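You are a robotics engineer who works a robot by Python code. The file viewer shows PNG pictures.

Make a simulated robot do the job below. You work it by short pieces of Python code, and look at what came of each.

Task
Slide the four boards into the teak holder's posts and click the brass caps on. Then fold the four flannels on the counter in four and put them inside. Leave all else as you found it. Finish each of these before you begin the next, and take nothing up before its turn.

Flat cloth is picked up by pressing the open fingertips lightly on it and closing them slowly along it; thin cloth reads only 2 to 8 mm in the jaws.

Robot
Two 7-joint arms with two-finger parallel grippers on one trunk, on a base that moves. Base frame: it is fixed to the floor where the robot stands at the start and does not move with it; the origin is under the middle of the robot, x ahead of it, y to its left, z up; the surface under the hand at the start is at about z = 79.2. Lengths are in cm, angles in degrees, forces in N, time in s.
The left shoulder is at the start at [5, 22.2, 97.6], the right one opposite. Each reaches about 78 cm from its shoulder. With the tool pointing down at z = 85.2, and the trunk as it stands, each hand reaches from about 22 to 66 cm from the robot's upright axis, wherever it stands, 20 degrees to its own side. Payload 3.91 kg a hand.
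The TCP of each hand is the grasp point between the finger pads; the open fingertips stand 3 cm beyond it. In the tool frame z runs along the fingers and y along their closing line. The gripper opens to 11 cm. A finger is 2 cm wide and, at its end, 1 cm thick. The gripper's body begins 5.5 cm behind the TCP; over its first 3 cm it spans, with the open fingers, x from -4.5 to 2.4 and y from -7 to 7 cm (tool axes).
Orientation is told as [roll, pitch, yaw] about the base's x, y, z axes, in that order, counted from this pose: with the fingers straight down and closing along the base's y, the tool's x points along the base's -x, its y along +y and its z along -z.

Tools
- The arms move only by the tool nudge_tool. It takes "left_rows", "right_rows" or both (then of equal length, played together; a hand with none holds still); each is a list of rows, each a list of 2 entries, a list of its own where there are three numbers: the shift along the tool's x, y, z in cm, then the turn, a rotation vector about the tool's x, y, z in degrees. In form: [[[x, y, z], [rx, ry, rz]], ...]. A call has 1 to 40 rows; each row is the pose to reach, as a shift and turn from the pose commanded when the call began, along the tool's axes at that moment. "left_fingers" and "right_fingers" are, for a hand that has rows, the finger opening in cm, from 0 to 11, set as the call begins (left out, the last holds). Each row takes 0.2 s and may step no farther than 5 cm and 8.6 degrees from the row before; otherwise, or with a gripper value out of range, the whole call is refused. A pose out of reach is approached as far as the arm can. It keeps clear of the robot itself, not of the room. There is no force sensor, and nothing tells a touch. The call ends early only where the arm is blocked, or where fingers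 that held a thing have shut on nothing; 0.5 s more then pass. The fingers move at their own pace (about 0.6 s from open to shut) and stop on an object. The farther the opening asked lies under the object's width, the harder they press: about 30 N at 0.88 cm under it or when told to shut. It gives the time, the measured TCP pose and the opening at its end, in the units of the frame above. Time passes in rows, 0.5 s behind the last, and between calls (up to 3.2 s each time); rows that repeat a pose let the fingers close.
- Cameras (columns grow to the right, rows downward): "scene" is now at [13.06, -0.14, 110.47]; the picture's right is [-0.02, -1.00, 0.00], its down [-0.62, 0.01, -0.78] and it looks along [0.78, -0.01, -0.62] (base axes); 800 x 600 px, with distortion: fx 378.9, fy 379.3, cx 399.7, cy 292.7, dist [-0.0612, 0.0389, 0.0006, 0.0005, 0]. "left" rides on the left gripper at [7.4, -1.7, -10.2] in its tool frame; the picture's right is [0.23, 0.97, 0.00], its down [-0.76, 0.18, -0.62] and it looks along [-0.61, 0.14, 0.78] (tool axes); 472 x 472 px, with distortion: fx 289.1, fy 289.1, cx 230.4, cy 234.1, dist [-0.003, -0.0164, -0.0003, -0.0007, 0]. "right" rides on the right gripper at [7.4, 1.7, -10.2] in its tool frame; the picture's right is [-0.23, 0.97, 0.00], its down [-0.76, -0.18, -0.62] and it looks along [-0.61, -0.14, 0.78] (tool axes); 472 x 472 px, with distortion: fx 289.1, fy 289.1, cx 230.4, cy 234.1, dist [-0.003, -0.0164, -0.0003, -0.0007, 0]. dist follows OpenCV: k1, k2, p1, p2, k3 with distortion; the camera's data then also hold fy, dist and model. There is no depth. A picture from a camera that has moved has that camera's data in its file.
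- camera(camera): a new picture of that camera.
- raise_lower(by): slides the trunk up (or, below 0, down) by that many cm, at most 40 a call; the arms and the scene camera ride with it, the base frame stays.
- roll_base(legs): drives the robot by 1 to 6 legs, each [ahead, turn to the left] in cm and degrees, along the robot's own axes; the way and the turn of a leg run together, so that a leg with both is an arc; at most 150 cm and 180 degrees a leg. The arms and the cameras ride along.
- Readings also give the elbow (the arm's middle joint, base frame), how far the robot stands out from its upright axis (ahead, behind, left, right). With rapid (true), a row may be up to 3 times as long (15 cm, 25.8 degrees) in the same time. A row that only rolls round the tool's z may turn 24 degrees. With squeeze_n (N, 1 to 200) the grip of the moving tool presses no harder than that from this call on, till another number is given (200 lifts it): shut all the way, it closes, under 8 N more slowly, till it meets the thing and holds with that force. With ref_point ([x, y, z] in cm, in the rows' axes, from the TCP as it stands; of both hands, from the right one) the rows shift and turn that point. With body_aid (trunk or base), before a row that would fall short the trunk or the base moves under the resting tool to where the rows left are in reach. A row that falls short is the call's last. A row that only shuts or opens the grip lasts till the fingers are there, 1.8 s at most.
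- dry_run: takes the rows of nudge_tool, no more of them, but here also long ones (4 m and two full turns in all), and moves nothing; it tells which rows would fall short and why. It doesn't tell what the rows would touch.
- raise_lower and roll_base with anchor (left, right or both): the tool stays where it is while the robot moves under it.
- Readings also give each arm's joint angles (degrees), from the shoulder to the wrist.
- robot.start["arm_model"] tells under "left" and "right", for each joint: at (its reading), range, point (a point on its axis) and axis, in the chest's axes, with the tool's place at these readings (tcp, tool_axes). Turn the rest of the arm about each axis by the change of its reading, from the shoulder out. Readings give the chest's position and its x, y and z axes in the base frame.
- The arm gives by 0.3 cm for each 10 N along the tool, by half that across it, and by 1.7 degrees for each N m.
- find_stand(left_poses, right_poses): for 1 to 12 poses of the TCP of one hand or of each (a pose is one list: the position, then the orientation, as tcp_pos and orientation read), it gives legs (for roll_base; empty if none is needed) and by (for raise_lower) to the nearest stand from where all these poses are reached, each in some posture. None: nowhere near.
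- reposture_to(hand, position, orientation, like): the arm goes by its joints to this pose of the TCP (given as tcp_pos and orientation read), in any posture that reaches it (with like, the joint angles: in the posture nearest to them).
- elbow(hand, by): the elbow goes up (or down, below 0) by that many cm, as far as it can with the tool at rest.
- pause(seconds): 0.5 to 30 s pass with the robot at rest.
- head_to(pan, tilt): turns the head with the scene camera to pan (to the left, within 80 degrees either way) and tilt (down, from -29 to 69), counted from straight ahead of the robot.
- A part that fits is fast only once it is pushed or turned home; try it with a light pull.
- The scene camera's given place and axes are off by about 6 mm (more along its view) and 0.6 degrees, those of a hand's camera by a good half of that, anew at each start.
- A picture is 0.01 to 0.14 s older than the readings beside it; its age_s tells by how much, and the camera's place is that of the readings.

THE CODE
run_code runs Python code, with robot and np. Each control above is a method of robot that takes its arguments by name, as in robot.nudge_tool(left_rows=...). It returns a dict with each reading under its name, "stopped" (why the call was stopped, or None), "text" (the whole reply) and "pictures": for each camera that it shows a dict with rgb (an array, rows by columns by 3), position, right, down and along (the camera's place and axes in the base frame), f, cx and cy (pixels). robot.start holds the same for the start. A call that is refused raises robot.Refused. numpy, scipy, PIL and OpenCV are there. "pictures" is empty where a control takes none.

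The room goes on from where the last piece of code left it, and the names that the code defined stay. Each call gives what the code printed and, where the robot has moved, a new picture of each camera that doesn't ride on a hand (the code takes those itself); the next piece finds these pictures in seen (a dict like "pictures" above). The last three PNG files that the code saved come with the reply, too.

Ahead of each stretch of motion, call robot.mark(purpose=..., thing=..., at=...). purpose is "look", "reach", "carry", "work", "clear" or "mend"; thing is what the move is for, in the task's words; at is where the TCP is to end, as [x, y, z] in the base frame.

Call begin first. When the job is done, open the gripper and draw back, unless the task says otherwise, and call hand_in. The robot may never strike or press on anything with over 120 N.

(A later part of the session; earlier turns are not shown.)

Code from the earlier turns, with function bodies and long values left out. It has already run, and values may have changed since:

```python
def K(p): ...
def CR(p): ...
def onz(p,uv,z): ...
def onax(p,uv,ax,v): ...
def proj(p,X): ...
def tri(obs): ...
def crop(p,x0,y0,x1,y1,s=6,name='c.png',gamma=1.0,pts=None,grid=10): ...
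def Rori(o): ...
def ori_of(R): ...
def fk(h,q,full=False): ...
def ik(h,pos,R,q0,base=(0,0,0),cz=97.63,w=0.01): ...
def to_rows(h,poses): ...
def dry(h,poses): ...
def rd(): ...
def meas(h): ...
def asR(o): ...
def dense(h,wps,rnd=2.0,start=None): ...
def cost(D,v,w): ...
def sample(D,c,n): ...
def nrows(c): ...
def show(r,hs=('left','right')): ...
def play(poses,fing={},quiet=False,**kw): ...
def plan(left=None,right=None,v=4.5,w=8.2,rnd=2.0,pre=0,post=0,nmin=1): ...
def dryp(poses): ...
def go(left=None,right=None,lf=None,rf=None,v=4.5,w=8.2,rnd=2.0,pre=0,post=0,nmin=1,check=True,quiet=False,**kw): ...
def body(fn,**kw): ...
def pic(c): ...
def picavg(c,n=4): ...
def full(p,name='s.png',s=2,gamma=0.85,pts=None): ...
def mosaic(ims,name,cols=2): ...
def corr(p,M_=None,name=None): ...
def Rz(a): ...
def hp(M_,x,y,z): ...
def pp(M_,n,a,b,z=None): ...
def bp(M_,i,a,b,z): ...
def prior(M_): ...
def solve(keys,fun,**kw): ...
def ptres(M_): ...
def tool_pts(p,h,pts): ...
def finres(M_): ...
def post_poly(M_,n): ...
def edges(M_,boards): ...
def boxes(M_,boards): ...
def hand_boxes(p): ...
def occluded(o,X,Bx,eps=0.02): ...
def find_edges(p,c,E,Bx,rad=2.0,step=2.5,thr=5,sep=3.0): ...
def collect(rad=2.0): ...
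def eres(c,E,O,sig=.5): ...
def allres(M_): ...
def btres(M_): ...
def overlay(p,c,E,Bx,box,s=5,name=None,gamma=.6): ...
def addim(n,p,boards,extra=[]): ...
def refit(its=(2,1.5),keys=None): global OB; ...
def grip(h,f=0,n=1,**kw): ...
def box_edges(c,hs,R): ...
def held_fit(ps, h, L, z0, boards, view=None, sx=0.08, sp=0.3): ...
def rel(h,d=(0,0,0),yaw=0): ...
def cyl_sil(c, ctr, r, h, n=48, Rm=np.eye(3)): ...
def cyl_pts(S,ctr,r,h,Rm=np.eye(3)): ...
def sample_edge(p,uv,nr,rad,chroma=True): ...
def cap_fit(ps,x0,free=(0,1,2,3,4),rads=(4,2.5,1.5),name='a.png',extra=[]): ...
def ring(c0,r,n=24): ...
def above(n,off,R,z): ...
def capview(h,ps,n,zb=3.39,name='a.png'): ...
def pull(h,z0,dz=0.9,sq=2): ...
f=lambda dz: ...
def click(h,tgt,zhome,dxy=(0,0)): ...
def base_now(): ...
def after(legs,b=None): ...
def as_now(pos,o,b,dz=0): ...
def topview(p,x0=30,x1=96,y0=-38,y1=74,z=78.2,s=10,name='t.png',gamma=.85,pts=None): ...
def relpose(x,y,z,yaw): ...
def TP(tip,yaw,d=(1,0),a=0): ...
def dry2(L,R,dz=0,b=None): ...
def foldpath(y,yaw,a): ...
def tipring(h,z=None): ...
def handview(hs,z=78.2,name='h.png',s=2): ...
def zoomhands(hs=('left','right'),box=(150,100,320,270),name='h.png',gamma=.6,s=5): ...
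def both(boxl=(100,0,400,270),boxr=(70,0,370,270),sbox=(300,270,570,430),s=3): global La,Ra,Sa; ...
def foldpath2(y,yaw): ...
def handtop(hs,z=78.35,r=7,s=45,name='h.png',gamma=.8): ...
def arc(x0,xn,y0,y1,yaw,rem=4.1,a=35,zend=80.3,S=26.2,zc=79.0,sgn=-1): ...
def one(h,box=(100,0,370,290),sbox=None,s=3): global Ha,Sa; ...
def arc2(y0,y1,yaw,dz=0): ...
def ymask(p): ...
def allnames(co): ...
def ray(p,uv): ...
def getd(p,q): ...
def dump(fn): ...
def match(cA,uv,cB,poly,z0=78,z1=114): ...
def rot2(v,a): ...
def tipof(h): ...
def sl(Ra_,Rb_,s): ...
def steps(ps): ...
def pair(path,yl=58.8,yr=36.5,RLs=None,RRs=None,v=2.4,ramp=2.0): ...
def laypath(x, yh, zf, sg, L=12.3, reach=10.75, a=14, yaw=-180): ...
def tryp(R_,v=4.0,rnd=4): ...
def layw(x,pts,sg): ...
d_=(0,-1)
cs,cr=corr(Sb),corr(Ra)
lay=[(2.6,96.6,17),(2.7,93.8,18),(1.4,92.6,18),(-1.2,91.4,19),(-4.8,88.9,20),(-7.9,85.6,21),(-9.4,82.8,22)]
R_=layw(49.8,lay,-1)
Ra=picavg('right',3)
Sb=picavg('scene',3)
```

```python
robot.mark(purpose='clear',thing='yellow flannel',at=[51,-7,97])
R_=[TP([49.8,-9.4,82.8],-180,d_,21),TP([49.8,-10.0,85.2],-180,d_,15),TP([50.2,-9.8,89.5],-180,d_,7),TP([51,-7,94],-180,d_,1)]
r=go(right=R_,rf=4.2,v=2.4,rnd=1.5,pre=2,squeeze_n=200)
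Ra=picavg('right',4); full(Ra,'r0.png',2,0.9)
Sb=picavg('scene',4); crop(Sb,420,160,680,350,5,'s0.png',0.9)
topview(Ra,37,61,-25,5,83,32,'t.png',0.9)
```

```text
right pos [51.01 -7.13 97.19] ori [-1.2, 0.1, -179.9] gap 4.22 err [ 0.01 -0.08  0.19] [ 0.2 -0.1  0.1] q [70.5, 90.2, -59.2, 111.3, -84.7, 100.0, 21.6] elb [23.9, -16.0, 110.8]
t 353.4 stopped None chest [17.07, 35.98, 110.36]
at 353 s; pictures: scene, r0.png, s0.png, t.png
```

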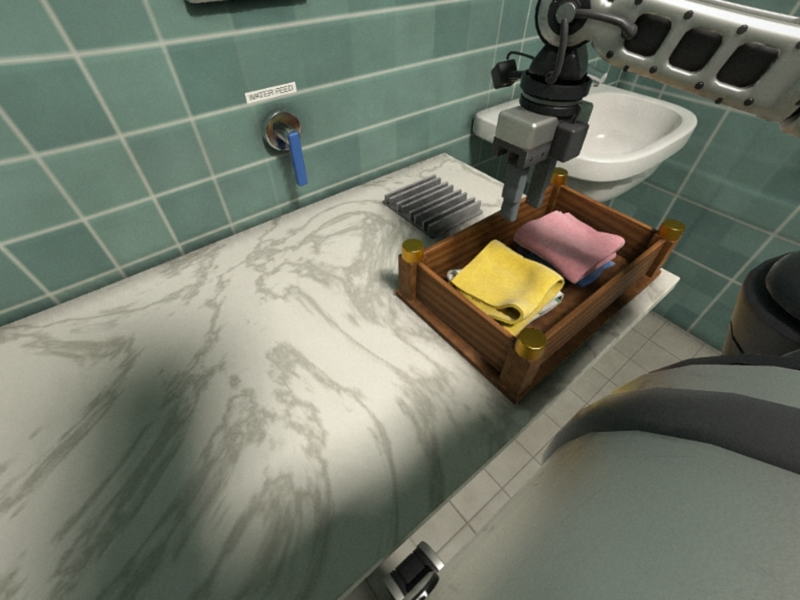

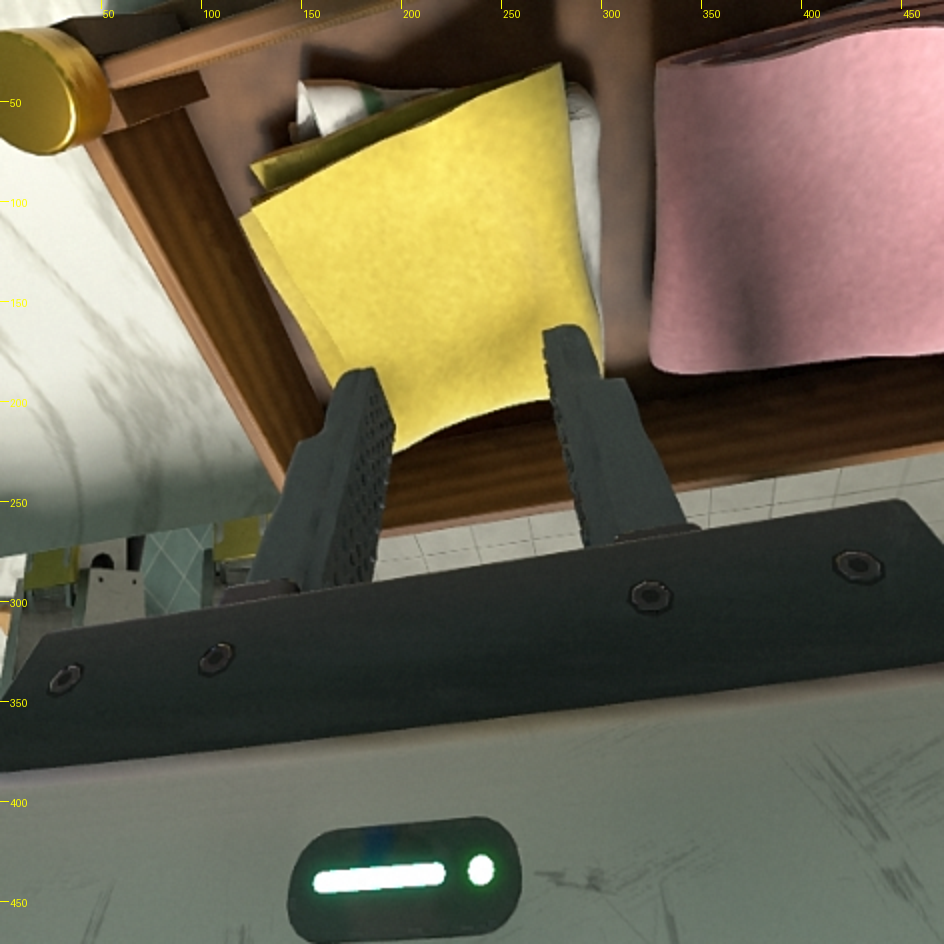

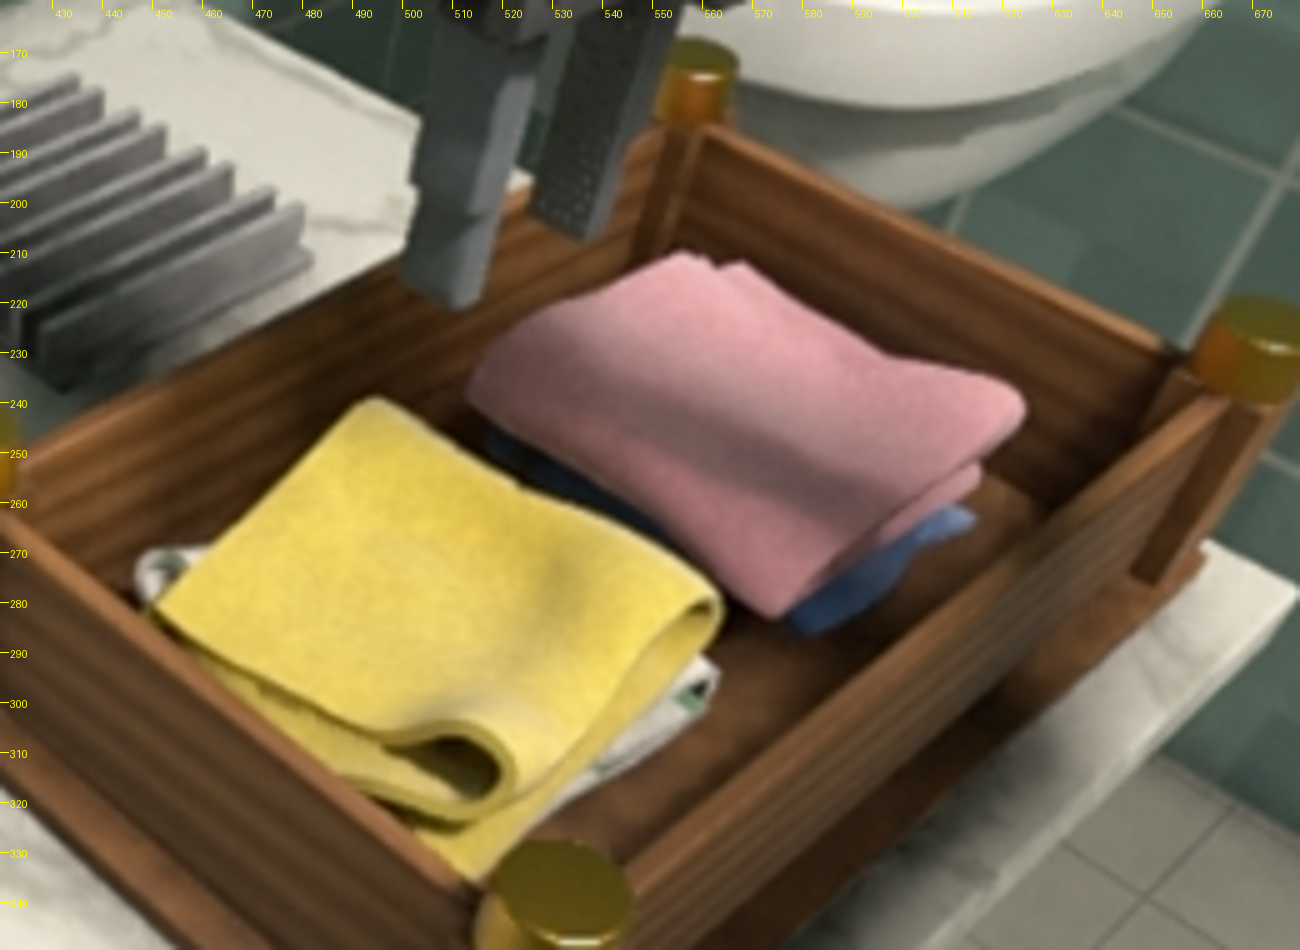

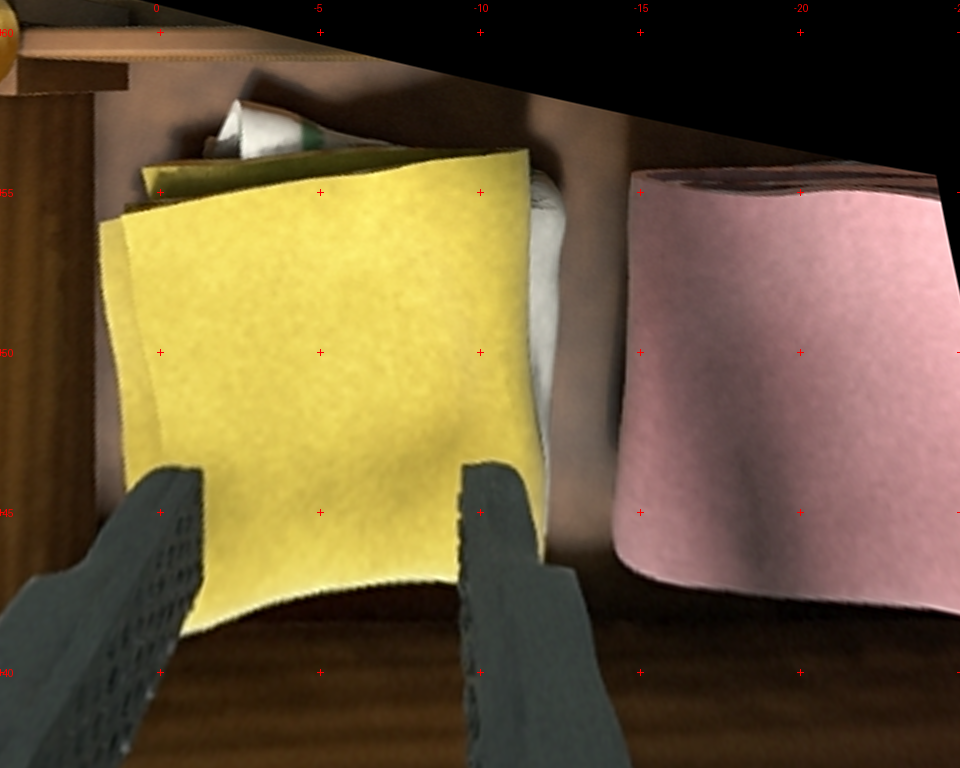

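```python
cs,cr=corr(Sb),corr(Ra)
print('yellow far crease',tri([(cs,(495,239.5)),(cr,(280,31))]))
print('yellow far top corner',tri([(cs,(451,281)),(cr,(126,105))]))
print('yellow tube top',[np.round(onax(cs,(510,304),1,y_),1) for y_ in(0,-1)])
print('pink crease',tri([(cs,(516,232)),(cr,(328,32))]))
robot.mark(purpose='clear',thing='teak holder',at=[47,-10,105])
r=go(right=[TP([49,-8,99],-180),TP([47,-12,102],-180,(0,-1),8)],rf=8,v=3.5,rnd=3)
Ra=picavg('right',4); full(Ra,'r0.png',2,0.9)
Sb=picavg('scene',6); cs=corr(Sb)
crop(Sb,380,140,720,420,4,'s0.png',0.8)
caps=[[x__,y__,88.6] for x__ in(38.6,59.6) for y__ in(3.95,-31.0)]
print(np.round(proj(cs,caps),1))
La=picavg('left',2); full(La,'l0.png',2,0.9)
```

```text
yellow far crease (array([ 56.55, -11.3 ,  84.03]), [array([1.1, 0. ]), array([-2. , -1.9])])
yellow far top corner (array([54.31,  0.93, 83.64]), [array([0.2, 0. ]), array([-0.3, -0.2])])
yellow tube top [array([44.7,  0. , 86.3]), array([45.2, -1. , 85.1])]
pink crease (array([ 55.55, -14.55,  84.62]), [array([-1.5,  0.1]), array([2.7, 2.6])])
right pos [ 47.02 -12.5  105.17] ori [-8.2, -0.1, -179.8] gap 8.01 err [ 0.02 -0.08  0.2 ] [0.2 0.1 0.2] q [76.1, 96.1, -51.2, 100.3, -74.8, 113.2, 9.5] elb [20.8, -16.0, 112.0]
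t 355.0 stopped None chest [17.07, 35.98, 110.36]
[[533.1 337.7]
 [675.1 224.1]
 [413.1 244.6]
 [559.7 170.7]]
at 355 s; pictures: scene, r0.png, s0.png, l0.png
```

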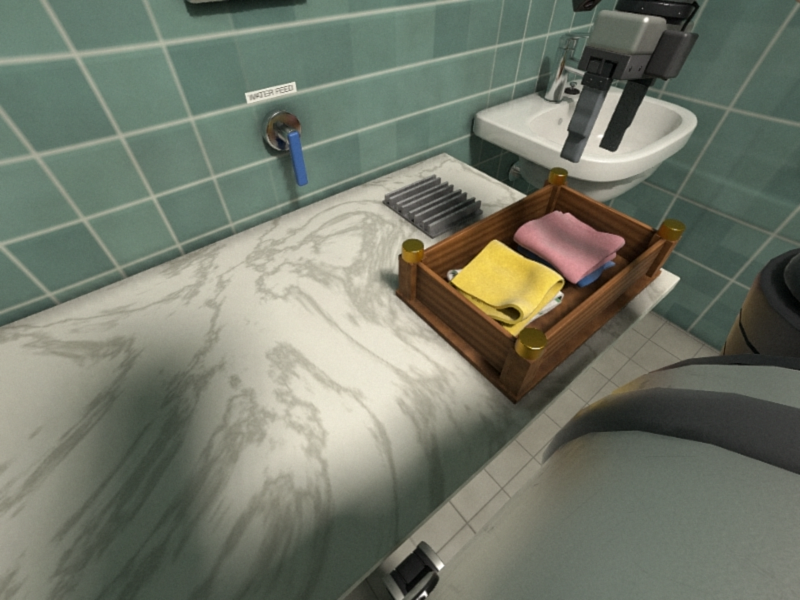

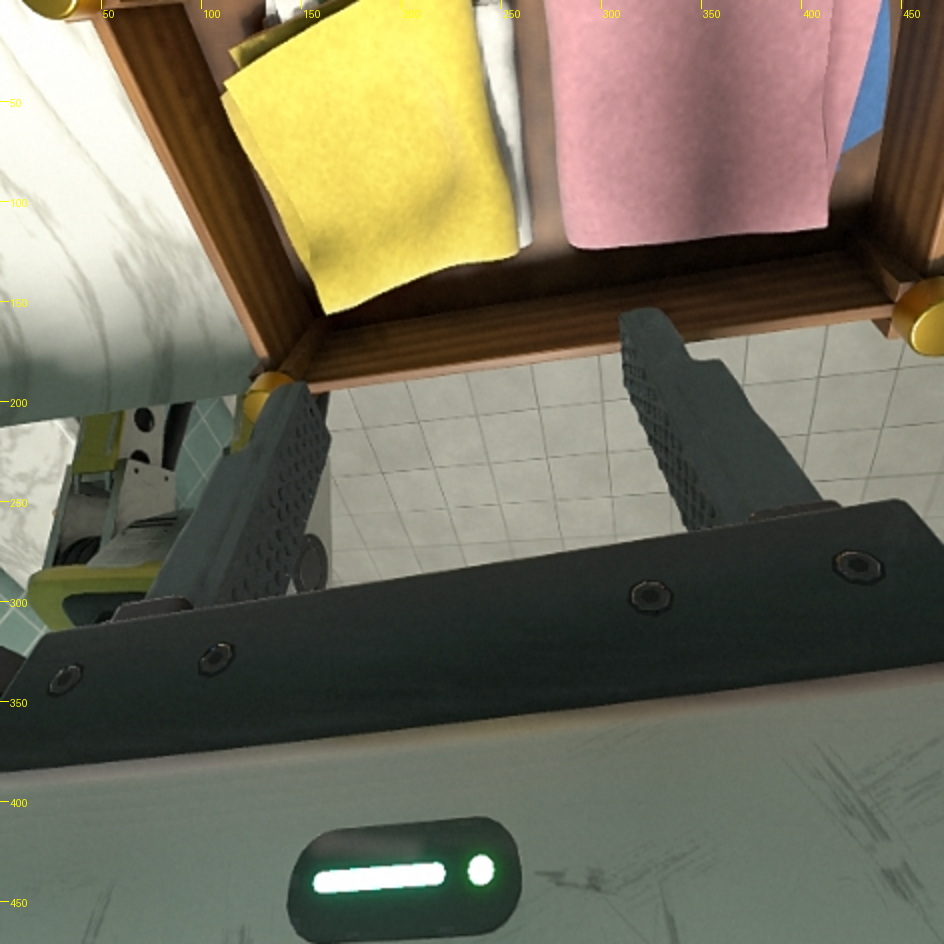

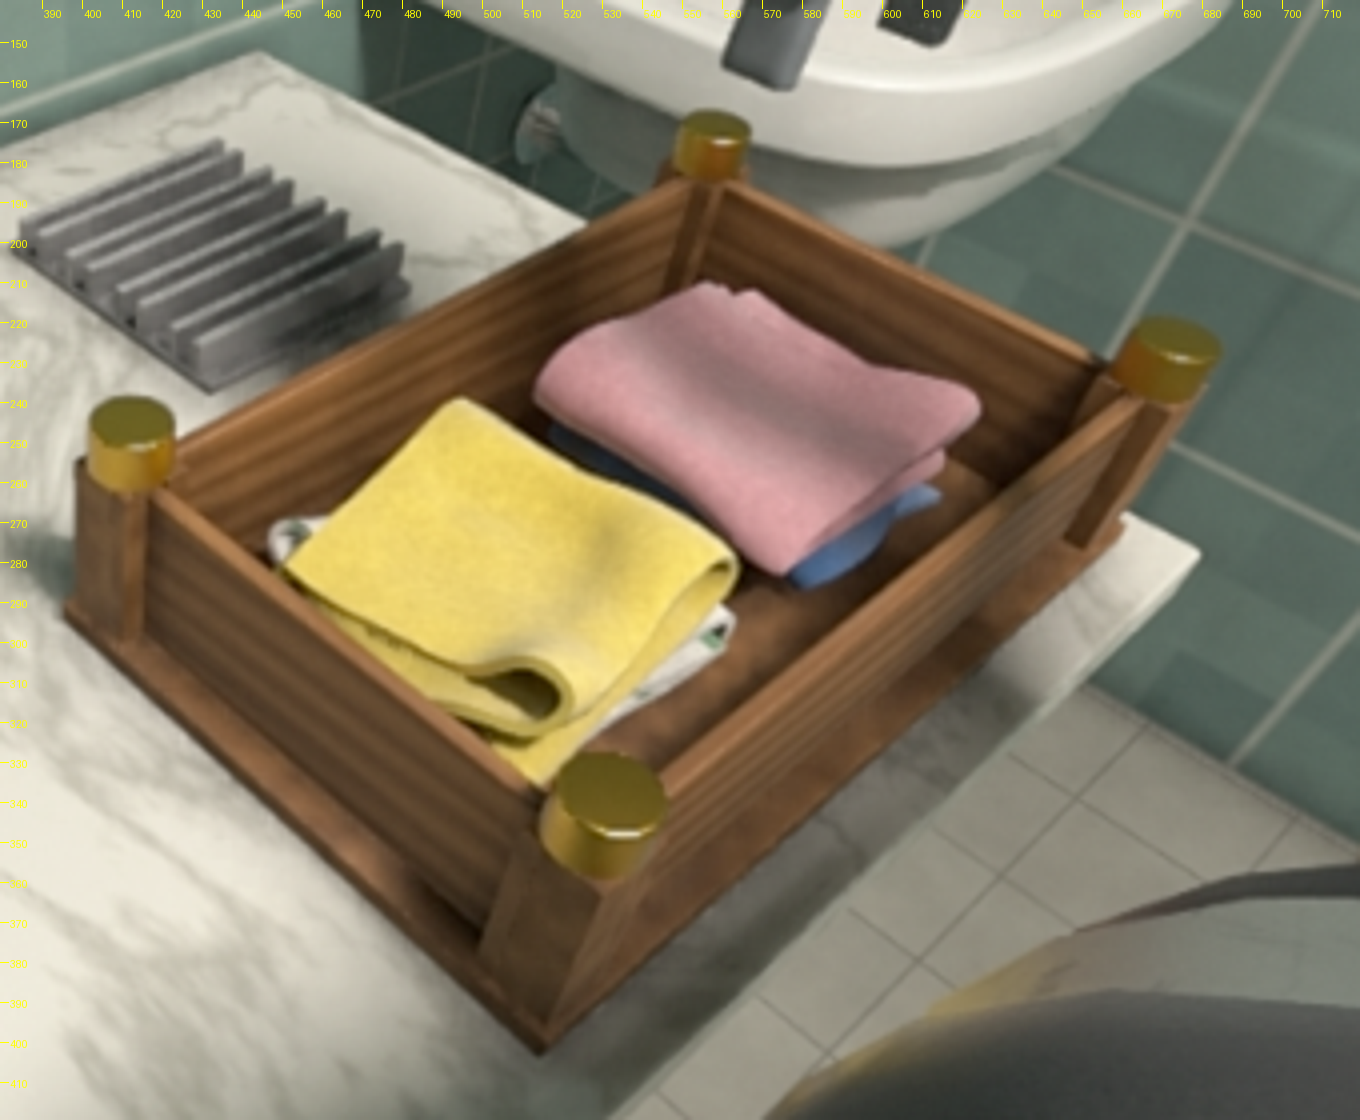

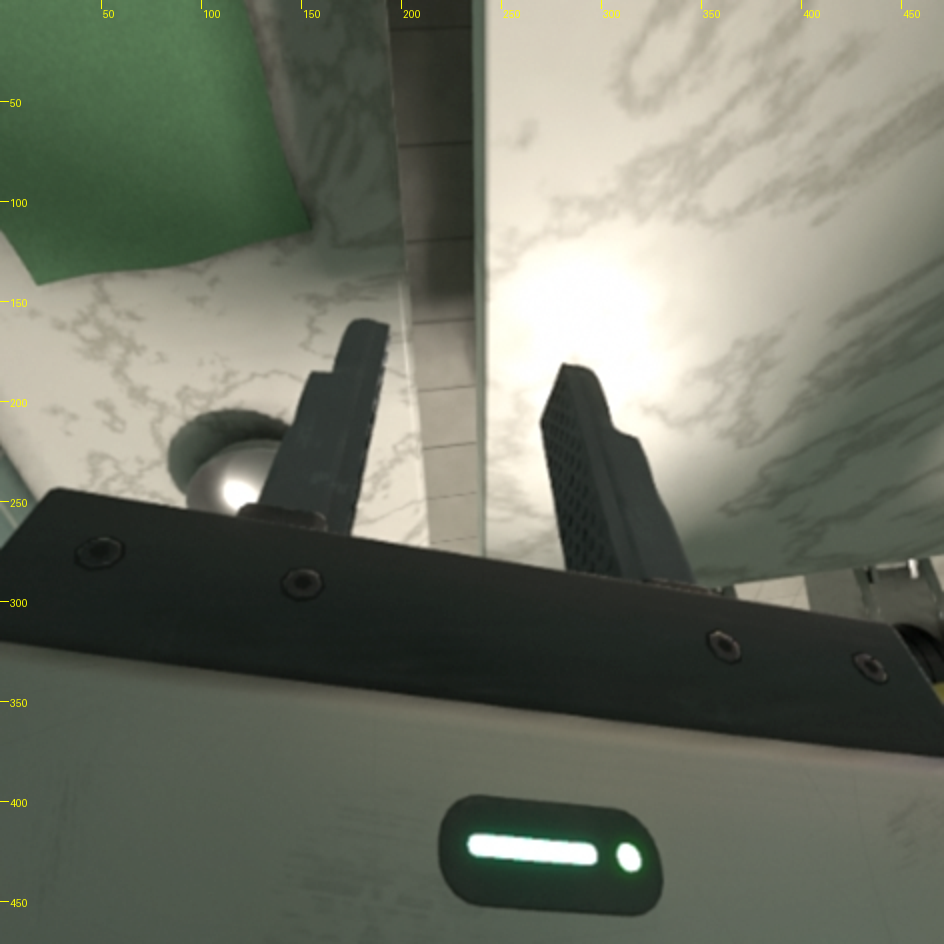

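Request:
hand_in()

```text
Handed in.
```

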